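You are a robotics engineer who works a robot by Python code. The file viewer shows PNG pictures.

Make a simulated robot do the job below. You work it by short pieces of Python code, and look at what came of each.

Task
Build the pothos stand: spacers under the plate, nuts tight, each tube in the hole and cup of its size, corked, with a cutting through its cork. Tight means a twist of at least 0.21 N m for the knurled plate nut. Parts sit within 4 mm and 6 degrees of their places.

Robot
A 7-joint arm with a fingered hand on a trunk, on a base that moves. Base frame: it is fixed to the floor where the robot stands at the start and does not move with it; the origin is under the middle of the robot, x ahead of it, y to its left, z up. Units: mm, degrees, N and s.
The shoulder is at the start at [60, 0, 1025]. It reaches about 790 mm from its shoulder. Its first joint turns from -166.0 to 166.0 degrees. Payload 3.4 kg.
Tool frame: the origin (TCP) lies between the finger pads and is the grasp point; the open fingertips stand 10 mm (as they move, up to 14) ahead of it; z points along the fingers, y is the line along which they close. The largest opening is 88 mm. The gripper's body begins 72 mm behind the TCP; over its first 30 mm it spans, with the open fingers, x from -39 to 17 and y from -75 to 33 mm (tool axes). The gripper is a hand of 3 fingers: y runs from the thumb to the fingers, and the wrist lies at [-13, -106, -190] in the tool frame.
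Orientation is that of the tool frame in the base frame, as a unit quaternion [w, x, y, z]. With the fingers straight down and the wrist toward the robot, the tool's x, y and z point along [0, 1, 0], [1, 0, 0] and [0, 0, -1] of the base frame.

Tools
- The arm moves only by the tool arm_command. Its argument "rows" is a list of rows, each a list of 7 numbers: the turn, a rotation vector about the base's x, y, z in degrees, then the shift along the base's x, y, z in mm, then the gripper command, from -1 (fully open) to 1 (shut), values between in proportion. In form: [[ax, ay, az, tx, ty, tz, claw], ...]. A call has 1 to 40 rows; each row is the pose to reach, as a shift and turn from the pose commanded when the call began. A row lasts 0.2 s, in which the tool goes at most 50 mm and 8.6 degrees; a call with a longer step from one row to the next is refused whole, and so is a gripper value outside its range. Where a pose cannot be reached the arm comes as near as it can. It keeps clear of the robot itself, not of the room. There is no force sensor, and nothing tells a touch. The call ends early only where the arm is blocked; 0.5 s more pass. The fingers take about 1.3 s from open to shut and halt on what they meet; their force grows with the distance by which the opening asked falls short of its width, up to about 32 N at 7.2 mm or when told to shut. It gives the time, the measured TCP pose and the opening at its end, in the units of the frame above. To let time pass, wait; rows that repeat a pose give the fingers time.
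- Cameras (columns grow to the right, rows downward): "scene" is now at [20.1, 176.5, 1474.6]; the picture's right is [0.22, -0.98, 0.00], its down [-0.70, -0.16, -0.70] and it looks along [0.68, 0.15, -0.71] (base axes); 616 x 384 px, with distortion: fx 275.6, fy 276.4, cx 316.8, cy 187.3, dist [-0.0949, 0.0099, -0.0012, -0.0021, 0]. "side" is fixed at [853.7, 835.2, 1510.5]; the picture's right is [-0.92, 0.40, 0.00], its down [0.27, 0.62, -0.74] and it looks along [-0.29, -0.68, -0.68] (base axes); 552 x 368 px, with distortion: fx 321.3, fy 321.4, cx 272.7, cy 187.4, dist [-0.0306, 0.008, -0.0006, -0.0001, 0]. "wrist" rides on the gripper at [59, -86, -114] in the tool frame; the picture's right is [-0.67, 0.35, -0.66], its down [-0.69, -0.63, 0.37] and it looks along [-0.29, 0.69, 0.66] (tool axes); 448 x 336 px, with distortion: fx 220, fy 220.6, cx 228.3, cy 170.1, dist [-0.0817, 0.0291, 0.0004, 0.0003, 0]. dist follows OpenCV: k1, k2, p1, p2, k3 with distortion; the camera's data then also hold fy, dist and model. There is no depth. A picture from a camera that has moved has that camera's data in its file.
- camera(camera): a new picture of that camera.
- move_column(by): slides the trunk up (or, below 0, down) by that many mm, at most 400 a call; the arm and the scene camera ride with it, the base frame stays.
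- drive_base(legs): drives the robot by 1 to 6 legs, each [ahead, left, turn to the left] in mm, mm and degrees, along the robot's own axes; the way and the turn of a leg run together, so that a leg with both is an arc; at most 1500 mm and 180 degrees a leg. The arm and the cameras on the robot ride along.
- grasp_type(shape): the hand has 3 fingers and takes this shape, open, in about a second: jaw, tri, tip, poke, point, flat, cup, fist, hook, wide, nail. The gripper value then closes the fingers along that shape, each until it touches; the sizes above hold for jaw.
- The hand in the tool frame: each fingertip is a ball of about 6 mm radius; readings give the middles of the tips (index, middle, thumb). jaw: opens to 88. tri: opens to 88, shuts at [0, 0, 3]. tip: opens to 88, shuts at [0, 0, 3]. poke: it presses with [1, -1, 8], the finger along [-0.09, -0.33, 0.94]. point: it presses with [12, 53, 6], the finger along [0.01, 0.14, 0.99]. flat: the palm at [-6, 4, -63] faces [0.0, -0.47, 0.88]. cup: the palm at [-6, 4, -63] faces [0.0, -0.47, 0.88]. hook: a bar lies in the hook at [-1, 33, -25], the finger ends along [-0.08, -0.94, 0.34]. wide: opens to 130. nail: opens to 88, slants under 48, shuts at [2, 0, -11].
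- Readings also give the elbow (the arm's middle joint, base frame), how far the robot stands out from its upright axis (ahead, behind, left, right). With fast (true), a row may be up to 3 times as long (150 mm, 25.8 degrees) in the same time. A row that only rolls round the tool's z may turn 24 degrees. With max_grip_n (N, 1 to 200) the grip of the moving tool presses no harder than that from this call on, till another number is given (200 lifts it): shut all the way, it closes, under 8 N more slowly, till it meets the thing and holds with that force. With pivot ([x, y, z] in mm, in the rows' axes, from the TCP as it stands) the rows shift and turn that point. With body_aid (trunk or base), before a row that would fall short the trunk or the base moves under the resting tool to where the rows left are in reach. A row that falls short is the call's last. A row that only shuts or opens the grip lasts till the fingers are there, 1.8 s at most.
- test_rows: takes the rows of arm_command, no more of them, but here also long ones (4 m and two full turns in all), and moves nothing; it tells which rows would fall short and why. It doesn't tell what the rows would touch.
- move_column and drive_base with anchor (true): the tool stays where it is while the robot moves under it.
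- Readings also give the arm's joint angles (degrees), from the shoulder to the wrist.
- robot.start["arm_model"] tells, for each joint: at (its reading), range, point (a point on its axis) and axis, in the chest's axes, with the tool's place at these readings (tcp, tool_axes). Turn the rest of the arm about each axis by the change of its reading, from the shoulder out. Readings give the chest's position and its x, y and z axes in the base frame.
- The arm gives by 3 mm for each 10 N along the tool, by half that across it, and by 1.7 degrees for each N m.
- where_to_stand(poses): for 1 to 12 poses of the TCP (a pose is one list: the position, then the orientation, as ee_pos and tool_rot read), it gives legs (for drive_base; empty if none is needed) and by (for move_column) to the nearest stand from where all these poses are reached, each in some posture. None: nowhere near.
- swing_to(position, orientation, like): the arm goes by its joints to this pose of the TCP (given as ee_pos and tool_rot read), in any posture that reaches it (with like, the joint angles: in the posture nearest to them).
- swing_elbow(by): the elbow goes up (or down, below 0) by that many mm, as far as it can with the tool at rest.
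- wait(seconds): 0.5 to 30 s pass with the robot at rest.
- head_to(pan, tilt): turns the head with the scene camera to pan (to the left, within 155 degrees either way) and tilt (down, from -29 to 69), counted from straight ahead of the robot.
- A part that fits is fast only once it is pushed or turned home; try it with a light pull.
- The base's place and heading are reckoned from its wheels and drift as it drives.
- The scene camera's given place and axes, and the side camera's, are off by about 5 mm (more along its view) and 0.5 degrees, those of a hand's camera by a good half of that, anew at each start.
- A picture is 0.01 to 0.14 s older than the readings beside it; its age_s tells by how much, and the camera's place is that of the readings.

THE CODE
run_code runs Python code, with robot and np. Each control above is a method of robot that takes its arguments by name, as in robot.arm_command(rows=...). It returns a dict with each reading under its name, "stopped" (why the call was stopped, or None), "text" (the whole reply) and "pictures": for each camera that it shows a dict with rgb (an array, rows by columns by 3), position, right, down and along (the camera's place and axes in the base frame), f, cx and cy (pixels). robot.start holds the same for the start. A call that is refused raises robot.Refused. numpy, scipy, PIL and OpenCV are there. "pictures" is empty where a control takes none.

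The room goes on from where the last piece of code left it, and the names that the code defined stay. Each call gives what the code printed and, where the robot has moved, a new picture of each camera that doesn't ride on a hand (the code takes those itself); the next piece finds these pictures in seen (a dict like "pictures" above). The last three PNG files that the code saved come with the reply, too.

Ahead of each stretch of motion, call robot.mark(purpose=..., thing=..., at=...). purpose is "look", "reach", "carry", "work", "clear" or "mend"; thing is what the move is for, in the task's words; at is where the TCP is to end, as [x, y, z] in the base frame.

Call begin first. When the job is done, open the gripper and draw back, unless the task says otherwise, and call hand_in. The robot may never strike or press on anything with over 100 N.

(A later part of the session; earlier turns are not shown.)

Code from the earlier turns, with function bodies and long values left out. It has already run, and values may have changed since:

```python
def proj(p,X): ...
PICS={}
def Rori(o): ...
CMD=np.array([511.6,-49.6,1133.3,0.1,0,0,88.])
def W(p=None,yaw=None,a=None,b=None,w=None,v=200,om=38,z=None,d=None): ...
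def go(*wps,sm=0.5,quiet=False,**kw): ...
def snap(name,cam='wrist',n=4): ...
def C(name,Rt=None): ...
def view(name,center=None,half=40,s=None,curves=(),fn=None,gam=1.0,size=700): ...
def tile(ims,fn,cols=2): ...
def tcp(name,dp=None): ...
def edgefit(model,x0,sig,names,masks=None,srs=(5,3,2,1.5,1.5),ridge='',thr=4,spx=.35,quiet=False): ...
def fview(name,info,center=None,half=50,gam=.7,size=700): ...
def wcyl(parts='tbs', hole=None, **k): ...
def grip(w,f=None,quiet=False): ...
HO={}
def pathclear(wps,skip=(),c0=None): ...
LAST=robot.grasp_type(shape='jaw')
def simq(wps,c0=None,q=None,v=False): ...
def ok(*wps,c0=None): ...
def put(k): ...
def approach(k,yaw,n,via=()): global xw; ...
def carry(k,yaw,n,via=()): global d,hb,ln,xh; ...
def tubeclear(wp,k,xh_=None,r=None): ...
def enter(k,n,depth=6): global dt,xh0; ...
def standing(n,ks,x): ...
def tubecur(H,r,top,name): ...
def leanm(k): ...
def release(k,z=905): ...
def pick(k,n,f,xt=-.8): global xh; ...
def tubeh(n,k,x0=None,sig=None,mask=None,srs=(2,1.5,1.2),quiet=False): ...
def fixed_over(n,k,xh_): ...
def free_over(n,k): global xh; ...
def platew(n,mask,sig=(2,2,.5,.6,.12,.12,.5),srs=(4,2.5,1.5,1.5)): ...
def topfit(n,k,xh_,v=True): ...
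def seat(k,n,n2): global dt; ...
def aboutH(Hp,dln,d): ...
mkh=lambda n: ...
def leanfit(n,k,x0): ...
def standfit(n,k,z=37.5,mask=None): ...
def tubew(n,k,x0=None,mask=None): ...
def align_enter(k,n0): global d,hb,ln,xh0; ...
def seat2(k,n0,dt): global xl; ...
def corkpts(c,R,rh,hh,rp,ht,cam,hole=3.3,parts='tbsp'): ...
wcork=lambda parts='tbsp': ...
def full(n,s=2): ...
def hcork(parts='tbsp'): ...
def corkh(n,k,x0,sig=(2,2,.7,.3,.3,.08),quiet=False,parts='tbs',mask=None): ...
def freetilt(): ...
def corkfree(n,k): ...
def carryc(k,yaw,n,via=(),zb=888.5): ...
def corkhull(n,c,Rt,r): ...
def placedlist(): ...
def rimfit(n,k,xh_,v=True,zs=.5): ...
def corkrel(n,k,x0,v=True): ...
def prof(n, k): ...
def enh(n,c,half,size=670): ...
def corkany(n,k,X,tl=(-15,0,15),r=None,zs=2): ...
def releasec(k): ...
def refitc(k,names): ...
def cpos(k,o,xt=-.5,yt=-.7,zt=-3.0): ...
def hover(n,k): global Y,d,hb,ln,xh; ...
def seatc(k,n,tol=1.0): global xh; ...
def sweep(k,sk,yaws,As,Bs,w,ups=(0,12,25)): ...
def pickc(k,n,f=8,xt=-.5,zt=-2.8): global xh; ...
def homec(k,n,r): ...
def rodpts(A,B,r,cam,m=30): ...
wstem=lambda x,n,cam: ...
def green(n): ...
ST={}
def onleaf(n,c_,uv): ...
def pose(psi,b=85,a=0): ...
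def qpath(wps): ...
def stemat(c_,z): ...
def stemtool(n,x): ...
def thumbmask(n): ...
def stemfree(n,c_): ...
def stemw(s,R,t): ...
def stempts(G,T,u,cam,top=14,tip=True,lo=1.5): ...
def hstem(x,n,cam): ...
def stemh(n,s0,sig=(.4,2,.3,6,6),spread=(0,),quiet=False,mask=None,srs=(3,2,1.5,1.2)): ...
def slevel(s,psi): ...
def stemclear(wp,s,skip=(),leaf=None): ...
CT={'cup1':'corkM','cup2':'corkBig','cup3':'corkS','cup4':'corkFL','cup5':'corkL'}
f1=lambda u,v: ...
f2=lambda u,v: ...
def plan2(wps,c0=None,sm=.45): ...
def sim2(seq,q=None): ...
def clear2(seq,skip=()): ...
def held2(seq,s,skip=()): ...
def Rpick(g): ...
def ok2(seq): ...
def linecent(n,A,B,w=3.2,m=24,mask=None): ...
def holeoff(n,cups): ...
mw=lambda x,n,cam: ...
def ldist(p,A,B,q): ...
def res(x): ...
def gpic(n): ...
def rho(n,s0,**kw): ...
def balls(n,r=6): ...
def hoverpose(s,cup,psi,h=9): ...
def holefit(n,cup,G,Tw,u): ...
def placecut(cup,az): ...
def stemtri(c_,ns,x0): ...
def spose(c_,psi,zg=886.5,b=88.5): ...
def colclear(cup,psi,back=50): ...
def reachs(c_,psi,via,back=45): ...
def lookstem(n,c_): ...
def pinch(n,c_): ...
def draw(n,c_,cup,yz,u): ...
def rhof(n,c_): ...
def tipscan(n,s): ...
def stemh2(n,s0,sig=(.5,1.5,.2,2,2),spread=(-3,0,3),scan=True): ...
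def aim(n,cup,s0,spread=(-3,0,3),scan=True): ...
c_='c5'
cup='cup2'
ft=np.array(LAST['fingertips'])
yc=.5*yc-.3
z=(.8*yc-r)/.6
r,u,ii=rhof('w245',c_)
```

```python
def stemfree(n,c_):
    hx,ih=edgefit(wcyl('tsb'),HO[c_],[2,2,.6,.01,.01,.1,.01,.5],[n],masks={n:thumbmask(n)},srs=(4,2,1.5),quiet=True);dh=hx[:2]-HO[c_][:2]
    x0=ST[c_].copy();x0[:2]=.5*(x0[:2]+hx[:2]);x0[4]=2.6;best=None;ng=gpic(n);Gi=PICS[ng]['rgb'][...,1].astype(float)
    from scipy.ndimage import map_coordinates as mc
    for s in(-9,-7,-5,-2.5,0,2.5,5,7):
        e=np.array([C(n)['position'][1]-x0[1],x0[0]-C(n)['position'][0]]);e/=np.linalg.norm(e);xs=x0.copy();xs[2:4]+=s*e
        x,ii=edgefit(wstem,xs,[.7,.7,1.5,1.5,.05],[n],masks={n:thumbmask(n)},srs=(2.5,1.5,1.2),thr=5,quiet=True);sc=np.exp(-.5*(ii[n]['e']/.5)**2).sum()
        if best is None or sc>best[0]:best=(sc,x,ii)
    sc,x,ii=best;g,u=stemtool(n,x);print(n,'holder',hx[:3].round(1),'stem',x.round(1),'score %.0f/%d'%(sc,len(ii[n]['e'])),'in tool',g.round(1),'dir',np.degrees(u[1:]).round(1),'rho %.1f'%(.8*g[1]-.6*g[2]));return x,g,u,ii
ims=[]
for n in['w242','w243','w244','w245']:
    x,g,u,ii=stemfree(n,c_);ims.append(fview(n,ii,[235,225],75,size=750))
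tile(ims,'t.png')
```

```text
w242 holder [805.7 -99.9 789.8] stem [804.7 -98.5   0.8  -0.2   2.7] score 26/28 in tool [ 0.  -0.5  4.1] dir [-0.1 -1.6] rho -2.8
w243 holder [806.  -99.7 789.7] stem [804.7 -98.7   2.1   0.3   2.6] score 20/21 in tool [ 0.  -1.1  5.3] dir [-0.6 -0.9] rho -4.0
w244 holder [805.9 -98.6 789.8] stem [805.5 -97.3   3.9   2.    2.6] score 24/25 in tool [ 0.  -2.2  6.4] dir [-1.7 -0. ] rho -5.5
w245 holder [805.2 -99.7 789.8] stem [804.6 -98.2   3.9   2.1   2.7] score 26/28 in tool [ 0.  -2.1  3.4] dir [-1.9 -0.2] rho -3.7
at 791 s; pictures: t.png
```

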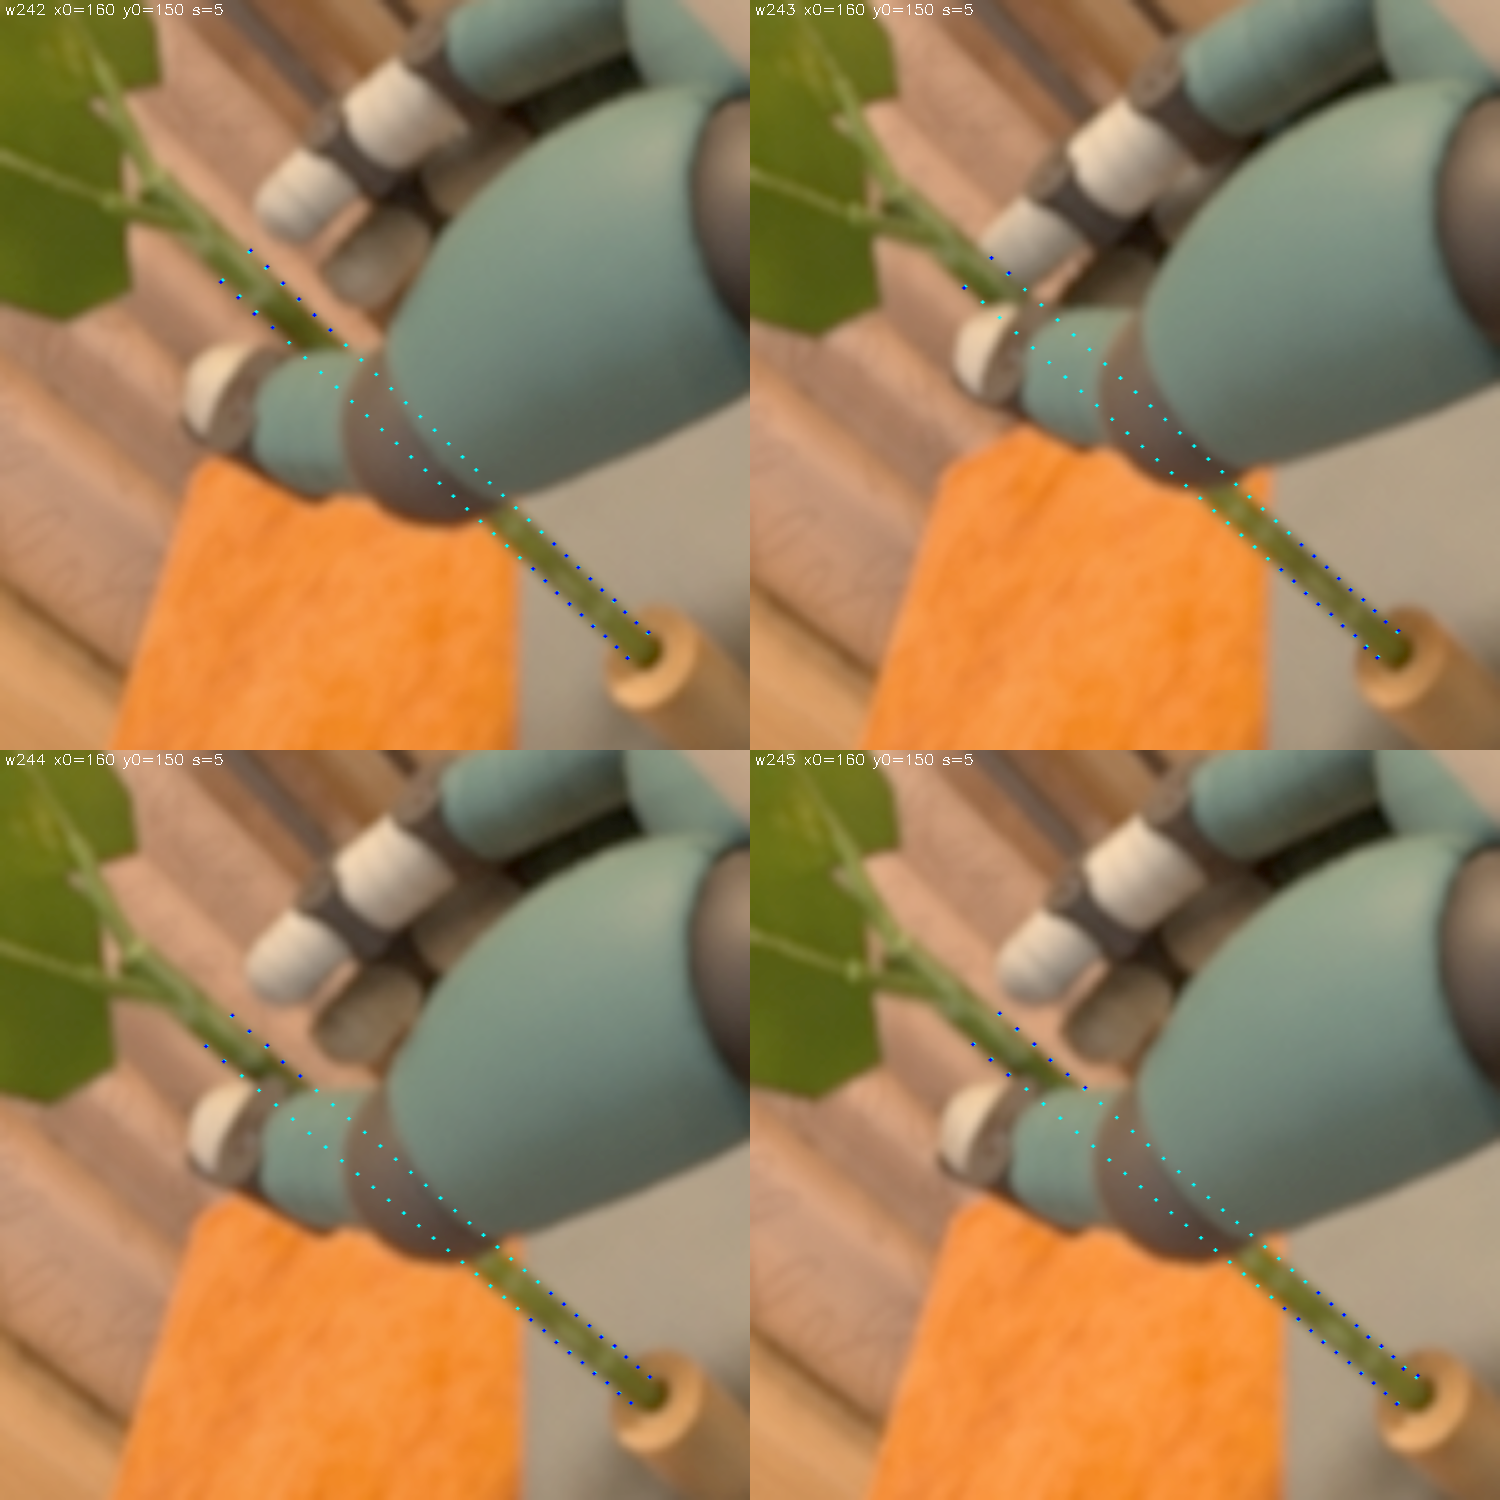

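```python
snap('sd245','side',n=8);snap('sc245','scene',n=8)
P=stemat('c5',930)
tile([view(n,proj(C(n),P)[0],25,gam=.7,size=600) for n in['sd230','sd245','sc230','sc245']],'t.png')
tile([view(n,[150,130],110,gam=.7,size=900) for n in['w243','w245']],'t2.png')
```

```text
at 791 s; pictures: t.png, t2.png
```

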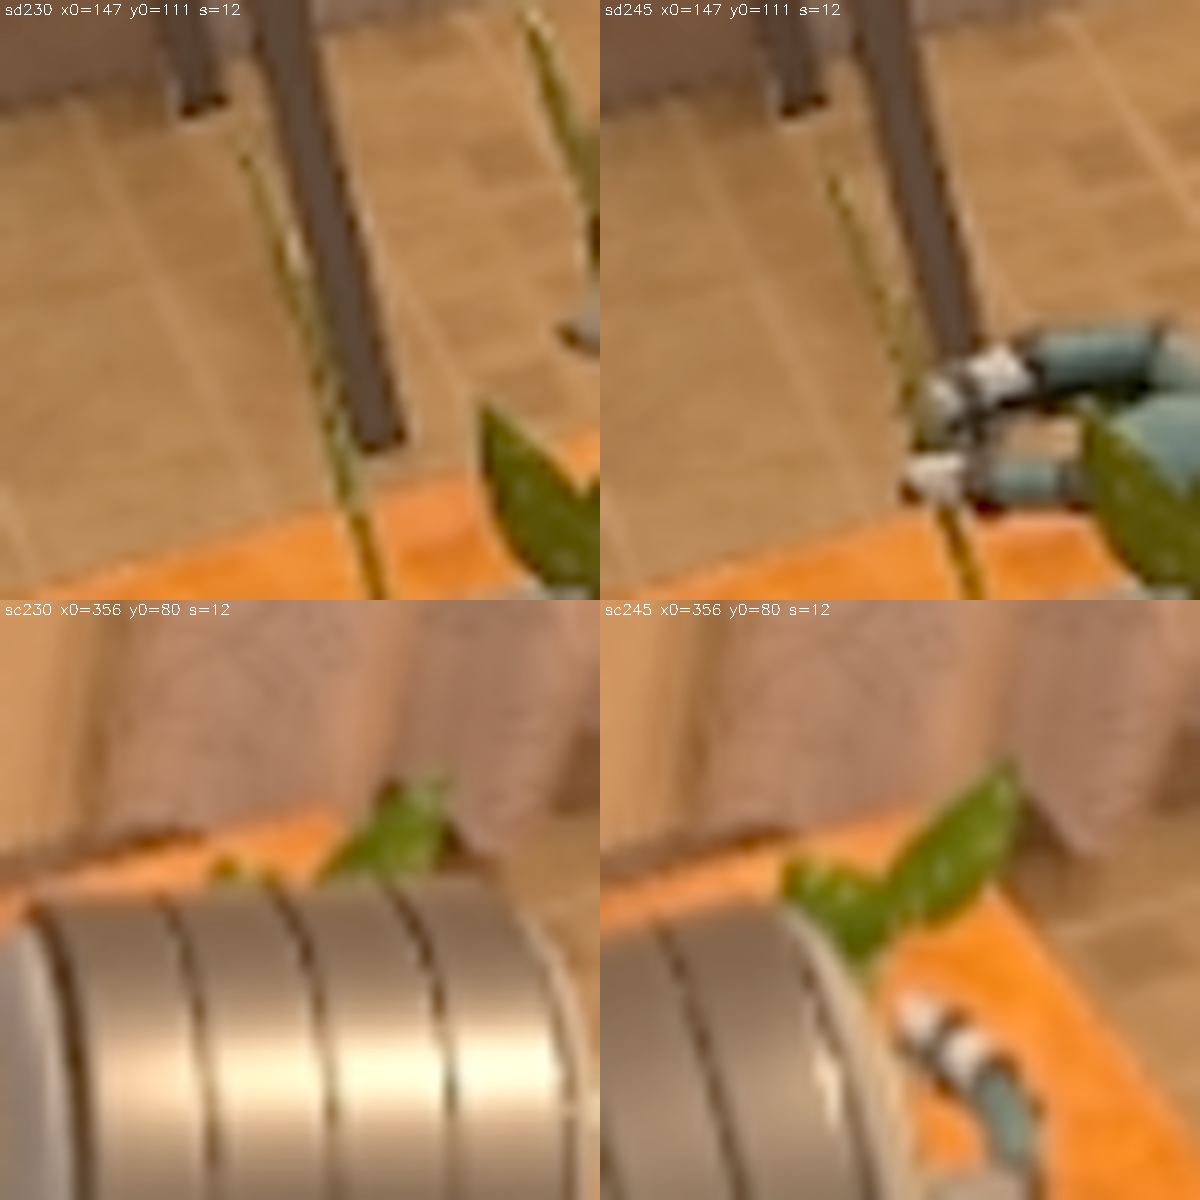

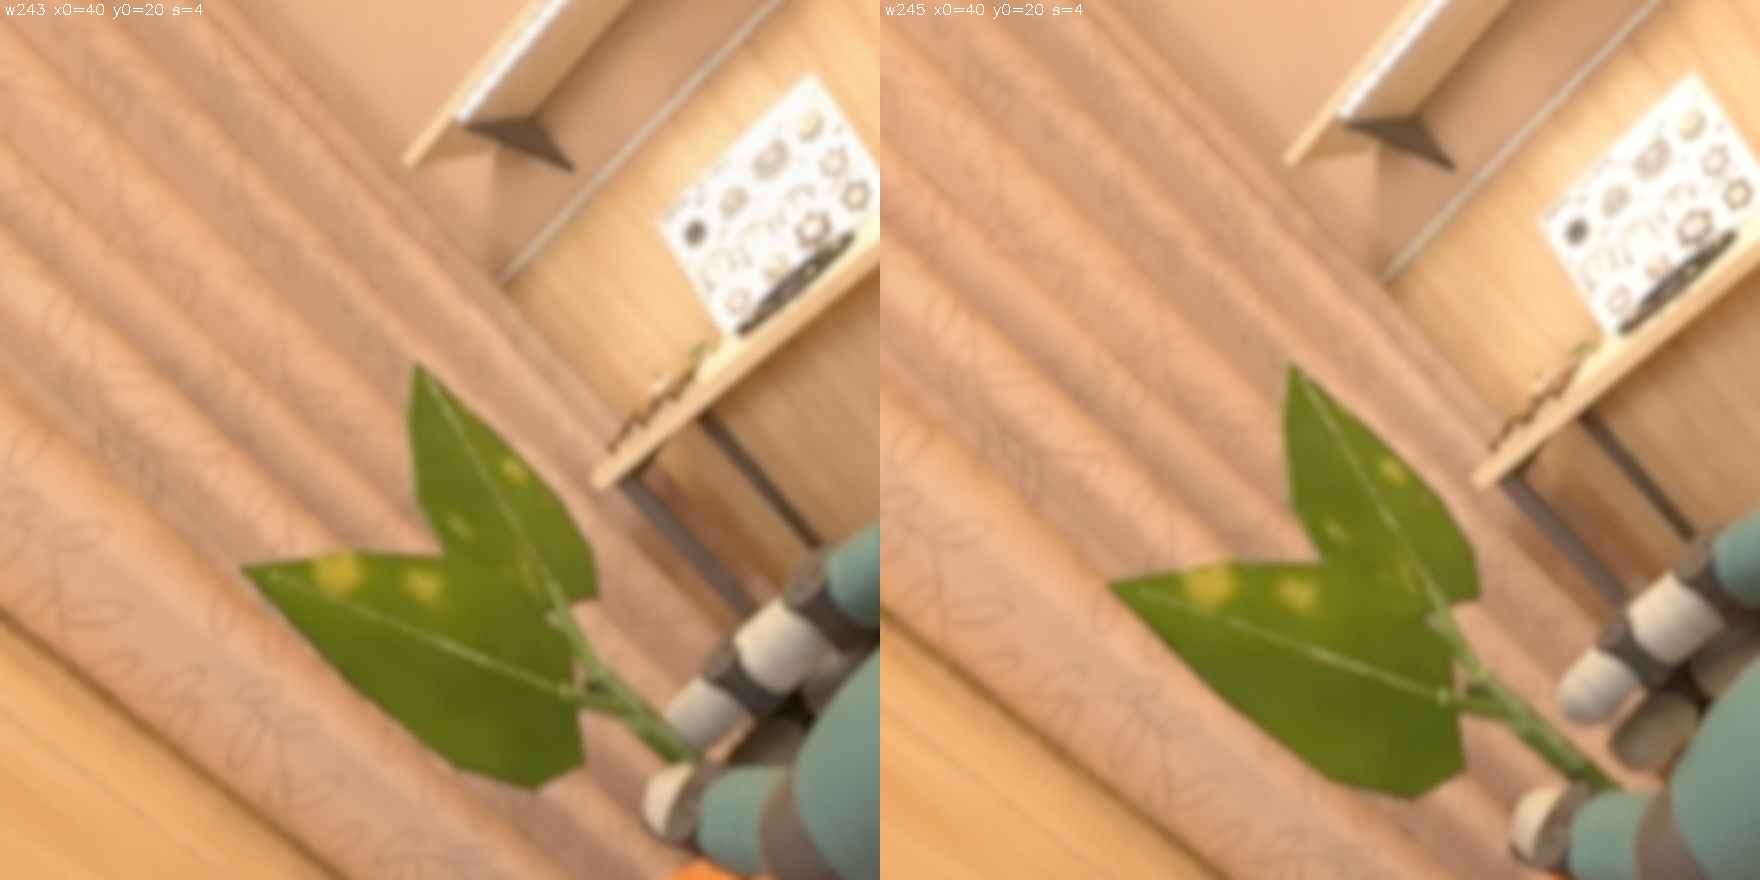

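```python
grip(2.5,4)
r,u,ii=rhof('w246',c_)
ft=np.array(LAST['fingertips']);yc=(ft[2,1]+.64*ft[0,1]+.36*ft[1,1])/2;yc=.5*yc-.3;z=(.8*yc-r)/.6;print(yc,z)
tile([fview('w246',ii,[235,225],75,size=750)],'t.png',cols=1)
```

```text
grip 5.4 [[4.8, 5.7, 3.1], [-9.0, 7.8, 2.4], [0.1, -7.8, 2.2]]
w246 holder [805.8 -99.4 789.8] stem [804.7 -98.4   1.2  -0.4   2.6] score 23/24 in tool [0.  0.9 1.3] dir [-0.1 -1.3] rho -0.0
rho -0.0 [[4.8, 5.7, 3.1], [-9.0, 7.8, 2.4], [0.1, -7.8, 2.2]]
-0.6359999999999999 -0.8124614533819471
at 792 s; pictures: scene, side, t.png
```

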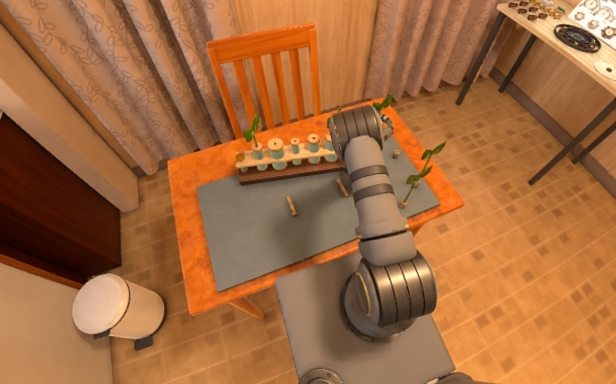

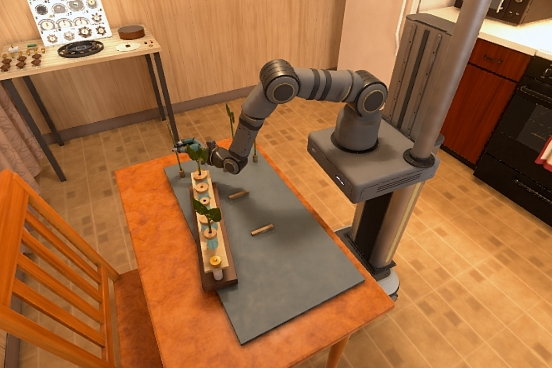

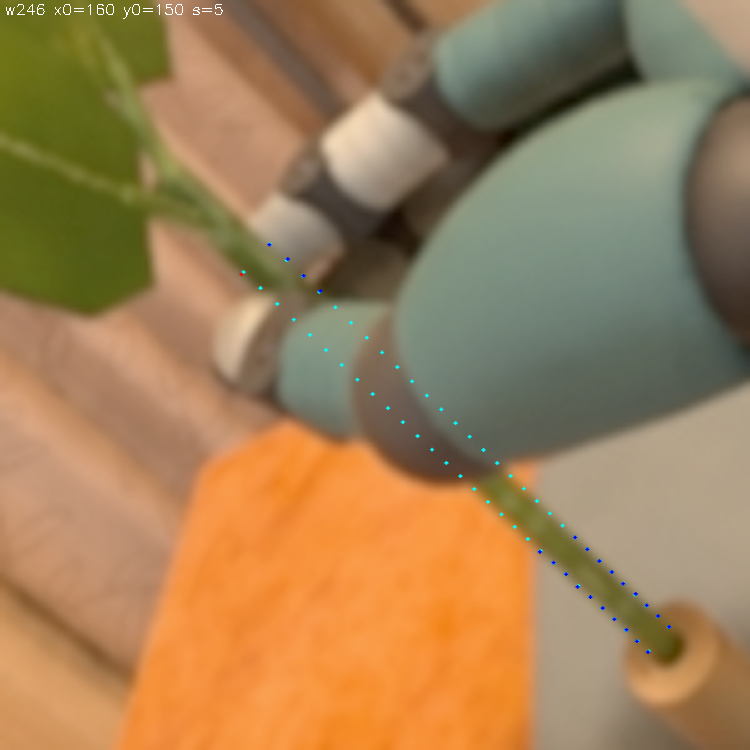

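```python
snap('sd246','side',n=6);snap('sc246','scene',n=6)
robot.mark(purpose='mend',thing='cutting',at=(CMD[:3]+Rori(CMD[3:6])@[0,0,-2.9]).tolist())
grip(13)
go(W(d=Rori(CMD[3:6])@[0,0,-2.9],v=15),sm=.2)
r,u,ii=rhof('w247',c_)
snap('sd247','side',n=6);snap('sc247','scene',n=6)
P=stemat('c5',930)
tile([view(n,proj(C(n),P)[0],25,gam=.7,size=600) for n in['sd246','sd247','sc246','sc247']],'t2.png')
tile([fview('w247',ii,[235,225],75,size=750)],'t.png',cols=1)
```

```text
grip 14.0 [[4.6, 11.9, 3.6], [-8.4, 12.0, 2.8], [-0.3, -12.7, 2.4]]
pos [803.8 -96.5 886.7] err [ 1.05  0.1  -1.47] ori [-102.09    0.19   87.94] w 14.3 q [4.5, 67.8, -13.5, 95.9, 41.4, -67.4, 87.5] stop None
w247 holder [806.3 -98.9 789.8] stem [805.3 -97.7   2.    0.6   2.7] score 25/27 in tool [ 0.  -0.4  3.5] dir [-0.8 -1. ] rho -2.4
rho -2.4 [[4.6, 11.9, 3.6], [-8.4, 12.0, 2.8], [-0.3, -12.7, 2.4]]
at 794 s; pictures: scene, side, t2.png, t.png
```

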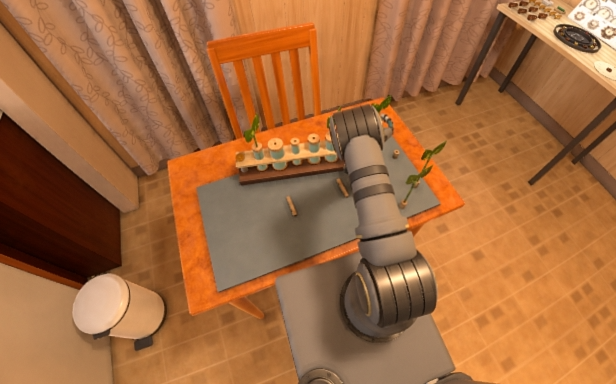

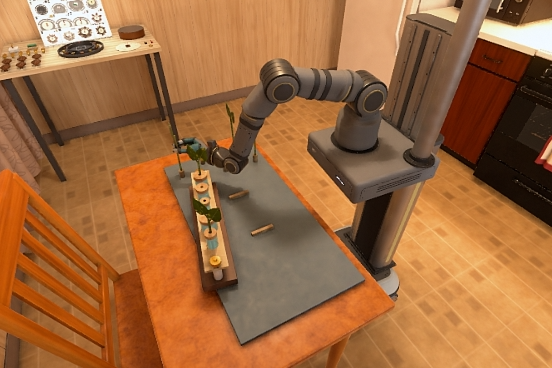

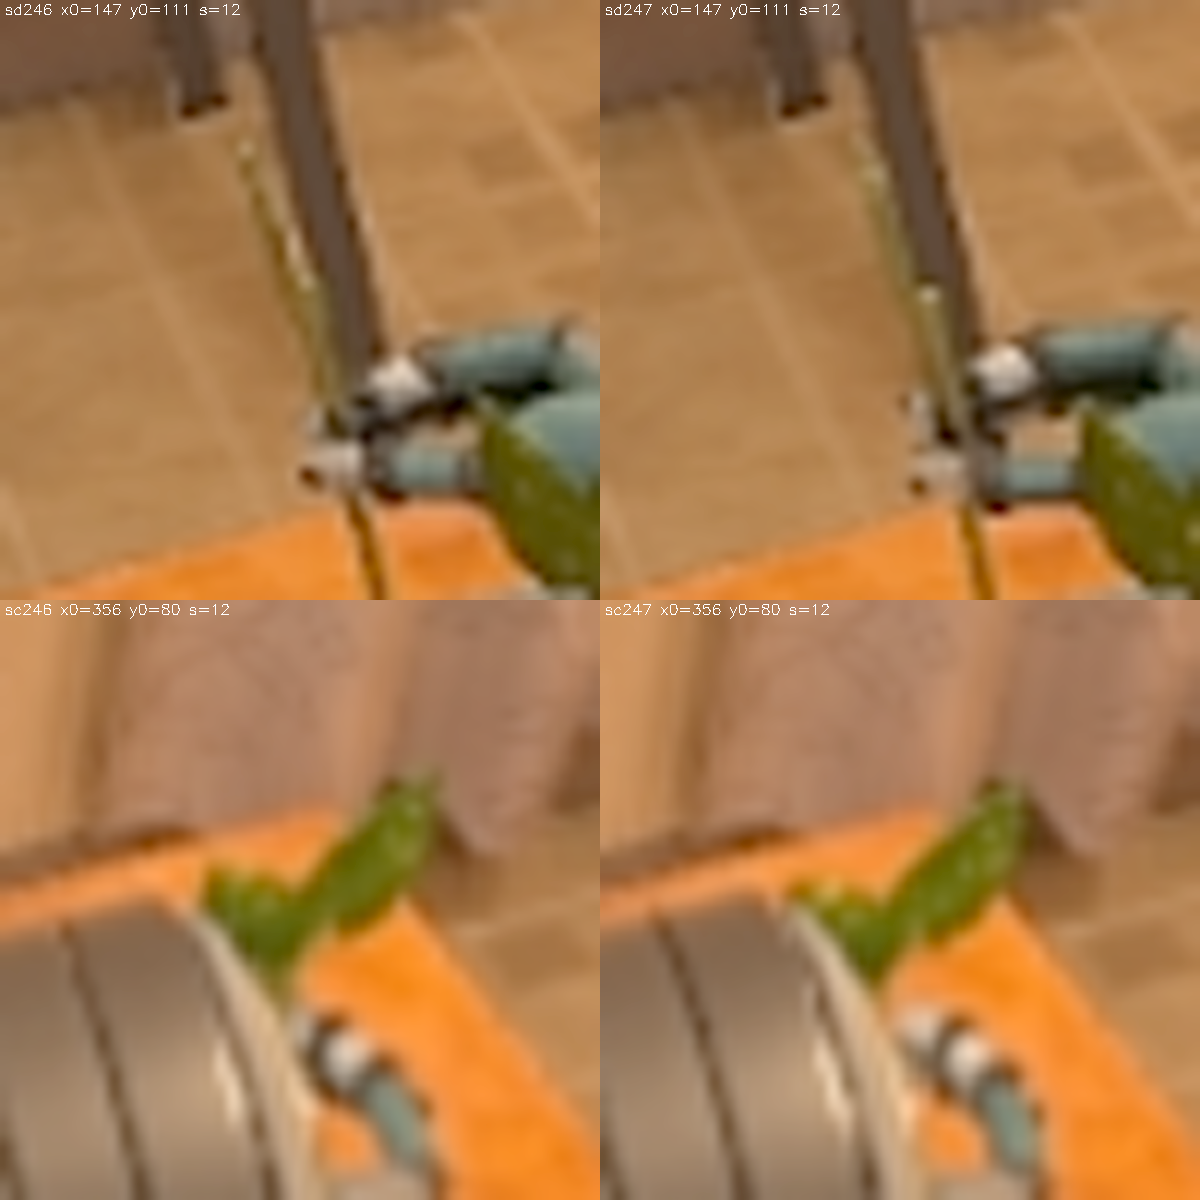

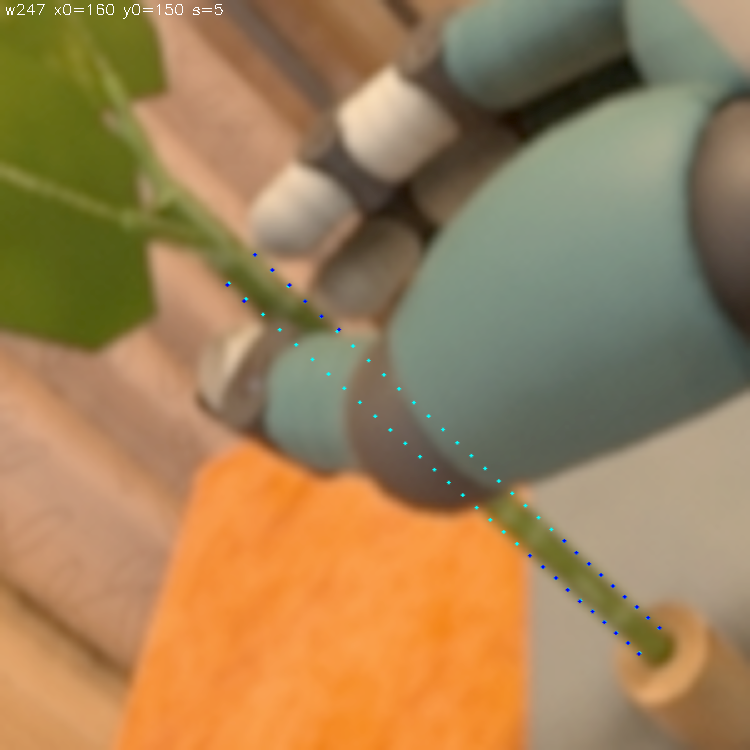

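```python
def leafx(n,rows=range(126,140)):
    I=PICS[n]['rgb'].astype(float);out=[]
    for r_ in rows:
        c0=167.5+(r_-124)*.385;cs=np.arange(int(c0)-5,int(c0)+6);w=I[r_,cs,1]/I[r_,cs,0]-1.2*I[r_,cs,2]/I[r_,cs,0];w=np.clip(w-np.median(w)-.02,0,None);out.append((w*cs).sum()/w.sum()-c0)
    return np.round(np.mean(out),2)
print({n:leafx(n) for n in['sd230','sd245','sd246','sd247']})
robot.mark(purpose='mend',thing='cutting',at=(CMD[:3]+Rori(CMD[3:6])@[0,-3.2,-3.4]).tolist())
go(W(d=Rori(CMD[3:6])@[0,-3.2,-3.4],v=12),sm=.2)
r,u,ii=rhof('w248',c_)
snap('sd248','side',n=6);snap('sc248','scene',n=6);print(leafx('sd248'))
tile([view(n,proj(C(n),P)[0],25,gam=.7,size=600) for n in['sd247','sd248','sc247','sc248']],'t2.png')
tile([fview('w248',ii,[235,225],75,size=750)],'t.png',cols=1)
```

```text
{'sd230': np.float64(-0.3), 'sd245': np.float64(-1.79), 'sd246': np.float64(-0.41), 'sd247': np.float64(0.84)}
pos [800.3 -95.2 886.8] err [ 0.21 -2.43 -1.5 ] ori [-102.1     0.18   87.86] w 14.3 q [4.2, 67.5, -13.3, 96.8, 41.5, -67.9, 87.7] stop None
w248 holder [805.3 -99.8 789.8] stem [804.2 -98.6   2.1   0.8   2.7] score 23/26 in tool [0.  1.5 6.5] dir [-0.9 -1. ] rho -2.7
rho -2.7 [[4.6, 11.9, 3.6], [-8.4, 12.0, 2.8], [-0.3, -12.7, 2.4]]
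0.83
at 795 s; pictures: scene, side, t2.png, t.png
```

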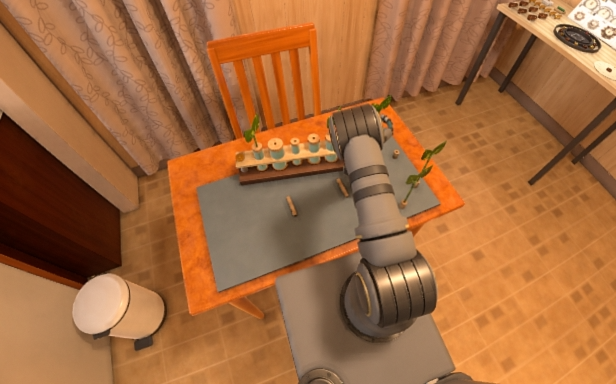

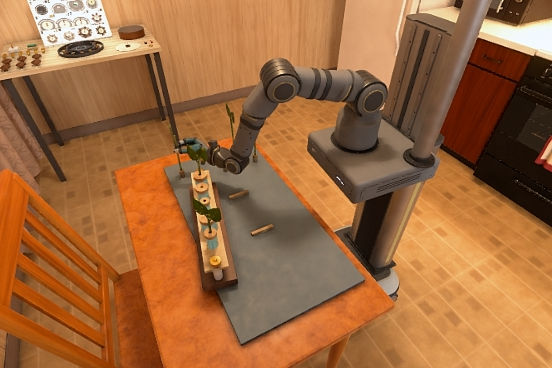

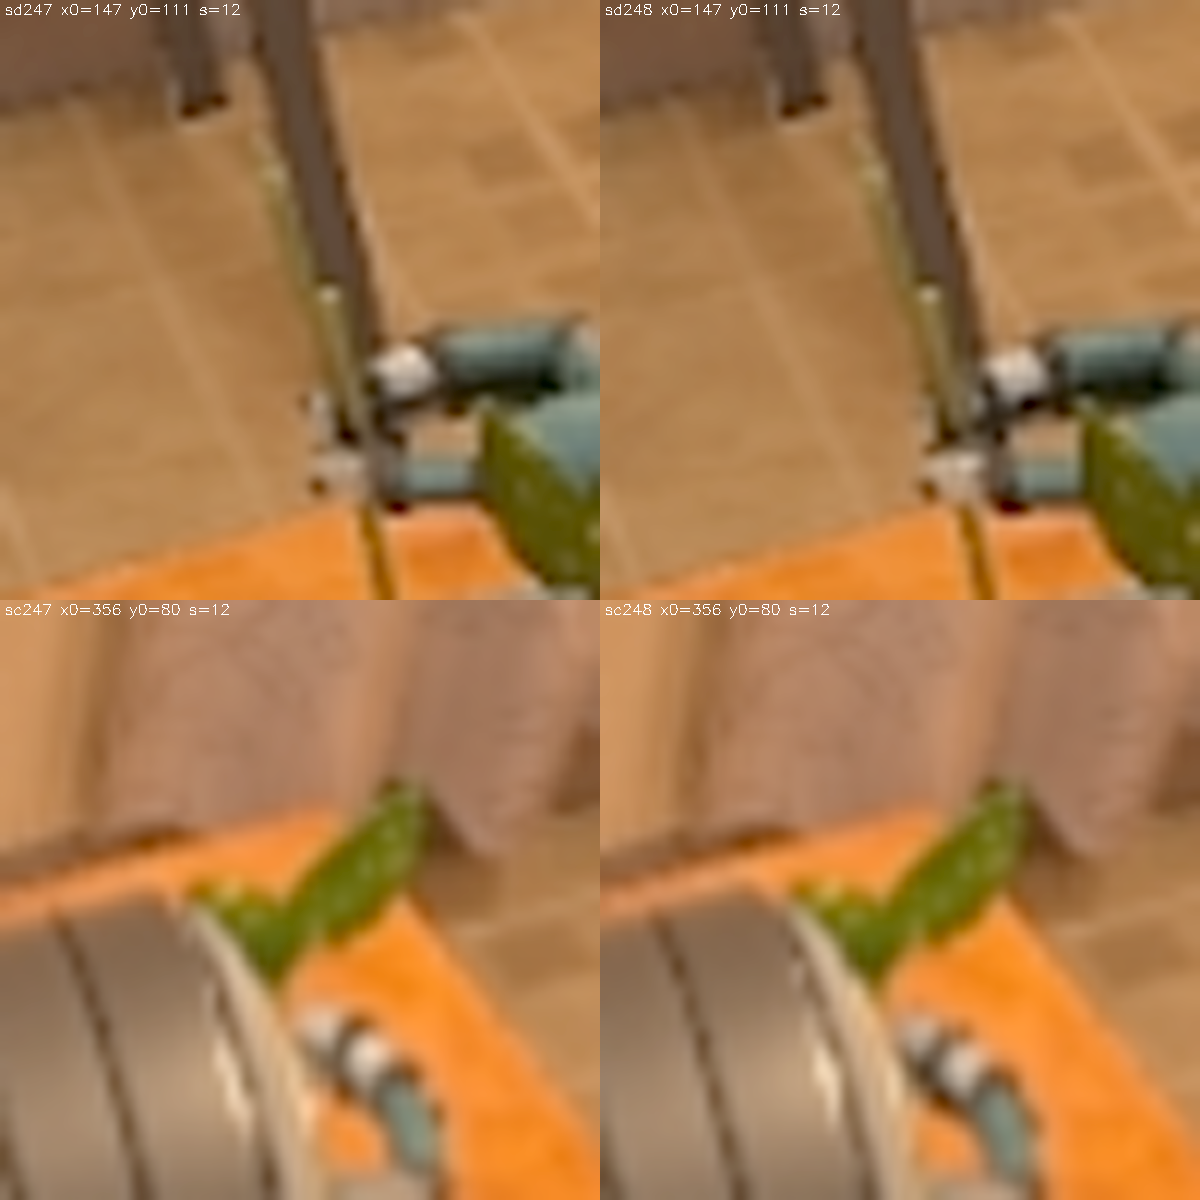

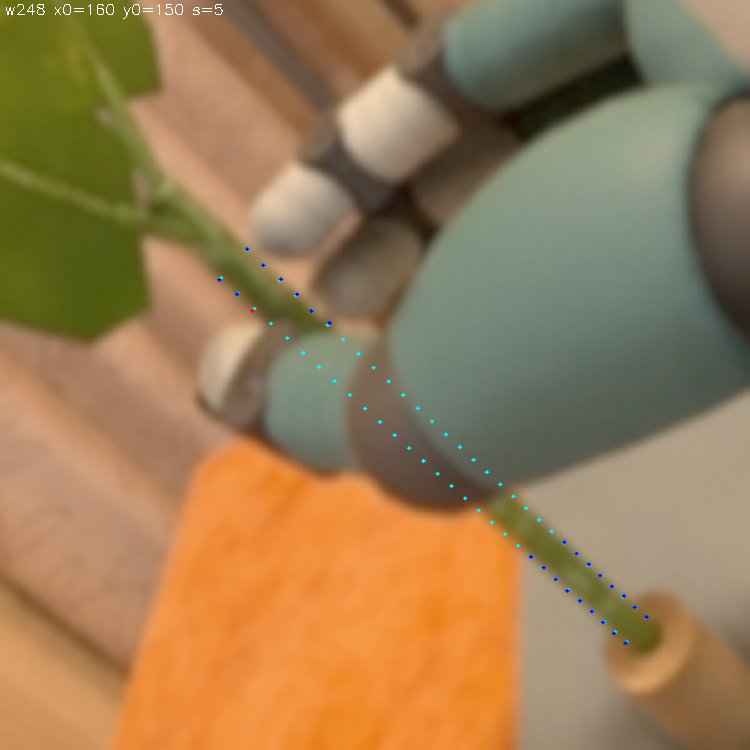

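```python
go(W(d=Rori(CMD[3:6])@[0,-1.4,-1.0],v=10),sm=.2)
grip(2.5,4)
r,u,ii=rhof('w249',c_)
ft=np.array(LAST['fingertips']);yc=(ft[2,1]+.64*ft[0,1]+.36*ft[1,1])/2;yc=.5*yc-.3;z=(.8*yc-r)/.6;print(yc,z)
tile([fview('w249',ii,[235,225],75,size=750)],'t.png',cols=1)
```

```text
pos [800.7 -93.  886.6] err [ 1.3  -1.81 -1.74] ori [-102.09    0.19   87.94] w 14.3 q [4.0, 67.3, -13.2, 97.1, 41.7, -68.1, 87.7] stop None
grip 7.3 [[6.3, 7.6, 3.4], [-9.2, 8.3, 3.0], [0.4, -8.2, 2.5]]
w249 holder [806.2 -99.4 789.7] stem [805.3 -98.    2.1   0.3   2.6] score 18/20 in tool [0.  3.5 7.9] dir [-0.6 -0.9] rho -1.9
rho -1.9 [[6.3, 7.6, 3.4], [-9.2, 8.3, 3.0], [0.4, -8.2, 2.5]]
-0.38699999999999984 2.715999447031542
at 797 s; pictures: scene, side, t.png
```

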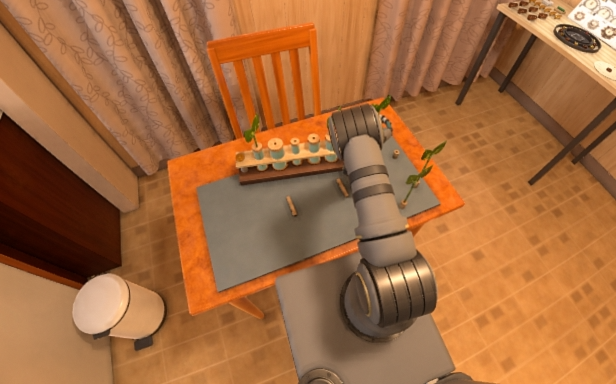

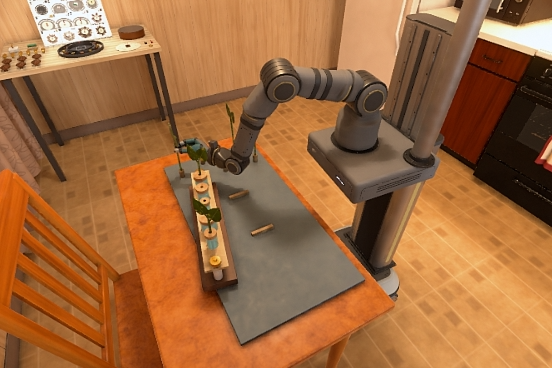

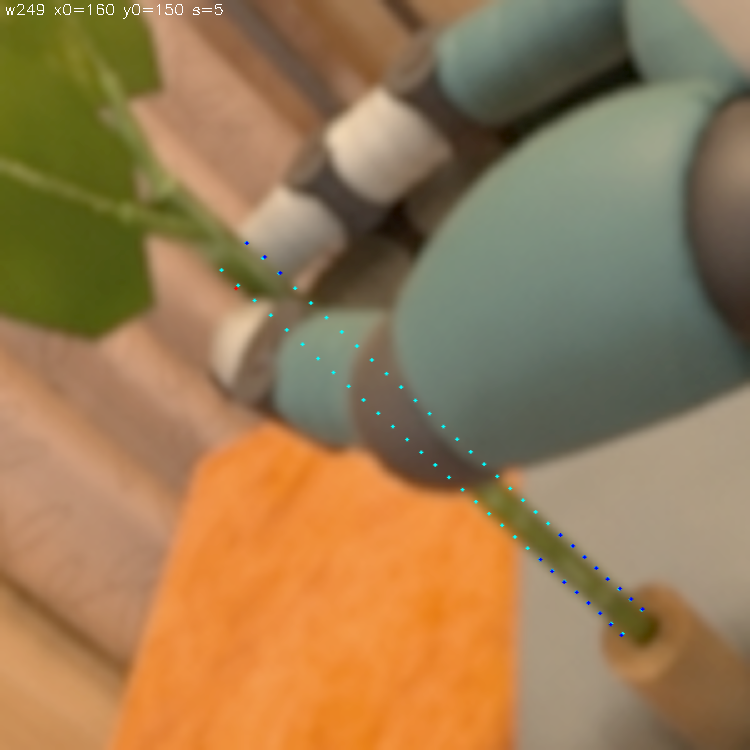

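```python
uw=np.array([-.028,.04,1]);uw/=np.linalg.norm(uw);u=Rori(CMD[3:6]).T@uw
s,ii=draw('w250',c_,cup,np.array([-0.35,2.9]),u)
s2,ii2=stemh2('w250',s)
R,t=tcp('w250');G,Tw,uw=stemw(s,R,t)
tile([fview('w250',ii,Tw,30),fview('w250',ii2,Tw,30)],'t.png')
```

```text
pos [797.8 -89.9 925.6] err [-0.48 -0.31 -2.74] ori [-102.1     0.02   87.88] w 7.9 q [3.1, 59.4, -13.8, 102.8, 41.3, -66.5, 86.1] stop None
[[6.3, 7.6, 3.4], [-9.2, 8.3, 3.0], [0.4, -8.2, 2.5]]
w250g stem in tool [  -0.2    2.5 -124.3    4.    11. ] score 50/55
w250 stem in tool [  -0.3    2.5 -124.3    3.1   11.6] score 80/83
rho -1.7
w250 stem [  -0.3    2.4 -124.3    1.5    9.5] rho -1.7
at 798 s; pictures: scene, side, t.png
```

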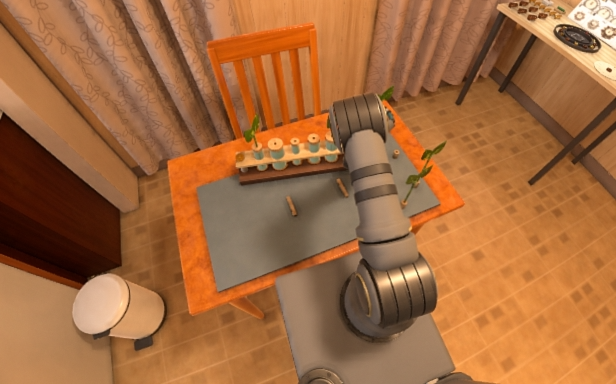

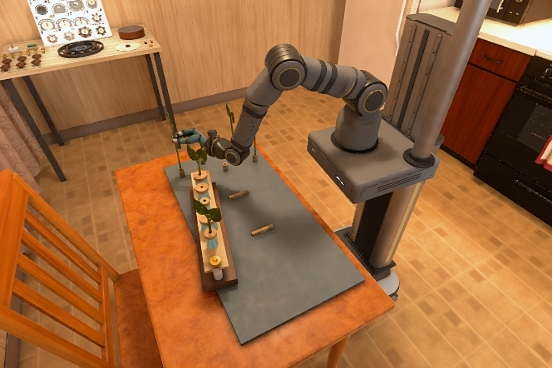

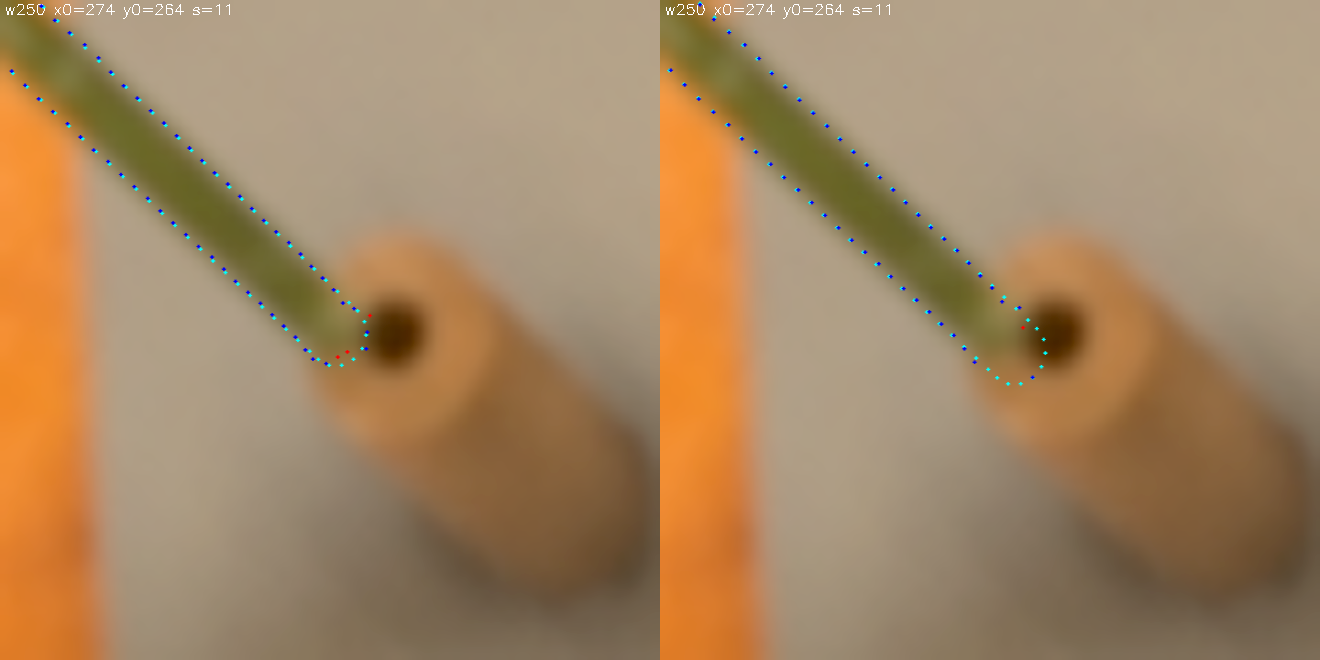

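```python
for ps in(-8,-4,0):print(ps,colclear('cup2',ps))
psi=-2
ph,oh=hoverpose(s,cup,psi,h=9);print(ph,oh)
wp=[W([775,-85,965],v=130),W([695,-15,1030],v=170),W([690,150,1036],*oh,v=170),W(ph+[-35,-15,8],v=150),W(ph,v=70)]
print(pathclear(wp),stemclear(wp,s),stemclear(wp,s,skip=[CT[cup]+'in']),simq(wp),ok(*wp))
```

```text
-8 ((16.2, 'corkSin', 4), 444)
-4 ((14.3, 'corkSin', 4), 431)
0 ((12.2, 'corkSin', 4), 418)
[ 777.87  257.72 1029.05] [-92.     1.53  85.84]
((39.0, 'cup1l', 6), array([ 778.,  258., 1029.,  -92.,    2.,   86.,    2.])) (7.1, 'corkBigin', array([ 778.,  258., 1029.])) (13.3, 'c5h', array([797., -89., 930.])) (array([-28.,  38.,   7., 110.,  75., -81.,  57.]), 35, np.float64(0.0)) True
at 798 s; pictures: scene, side
```

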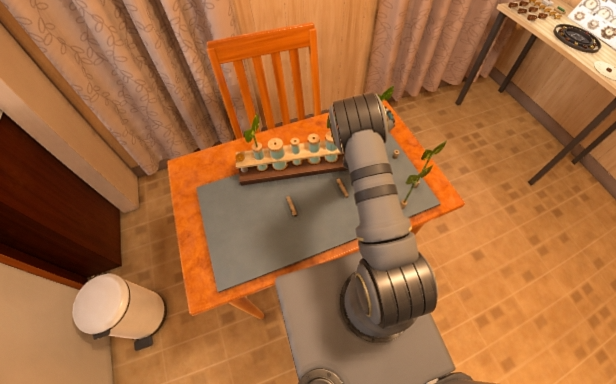

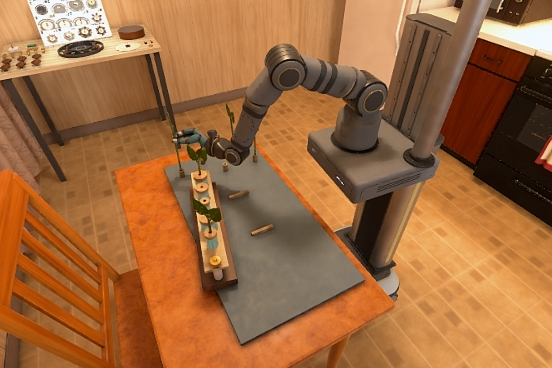

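```python
go(*wp,sm=.45);print(LAST['fingertips'])
snap('w251',n=2);s250=s.copy()
s,Hh,Tw,v,h,dd,u=aim('w251',cup,s250)
```

```text
pos [ 776.8  257.6 1027.3] err [-1.07 -0.12 -1.75] ori [-91.68   1.56  86.  ] w 5.3 q [-27.6, 38.4, 7.4, 110.6, 74.3, -80.8, 57.5] stop None
[[6.3, 7.6, 3.4], [-9.2, 8.3, 3.0], [0.4, -8.2, 2.5]]
w251 stem [  -0.2    2.3 -124.3   19.    35.2] rho -1.5
w251 hole [789.3 252.  893.9  23.3] tip [803.1 241.1 899.8] h 5.9 miss along ray [-17.87  14.09] ray [ 0.68 -0.53 -1.  ] lean [-10.5   7.2]
at 803 s; pictures: scene, side, t.png
```

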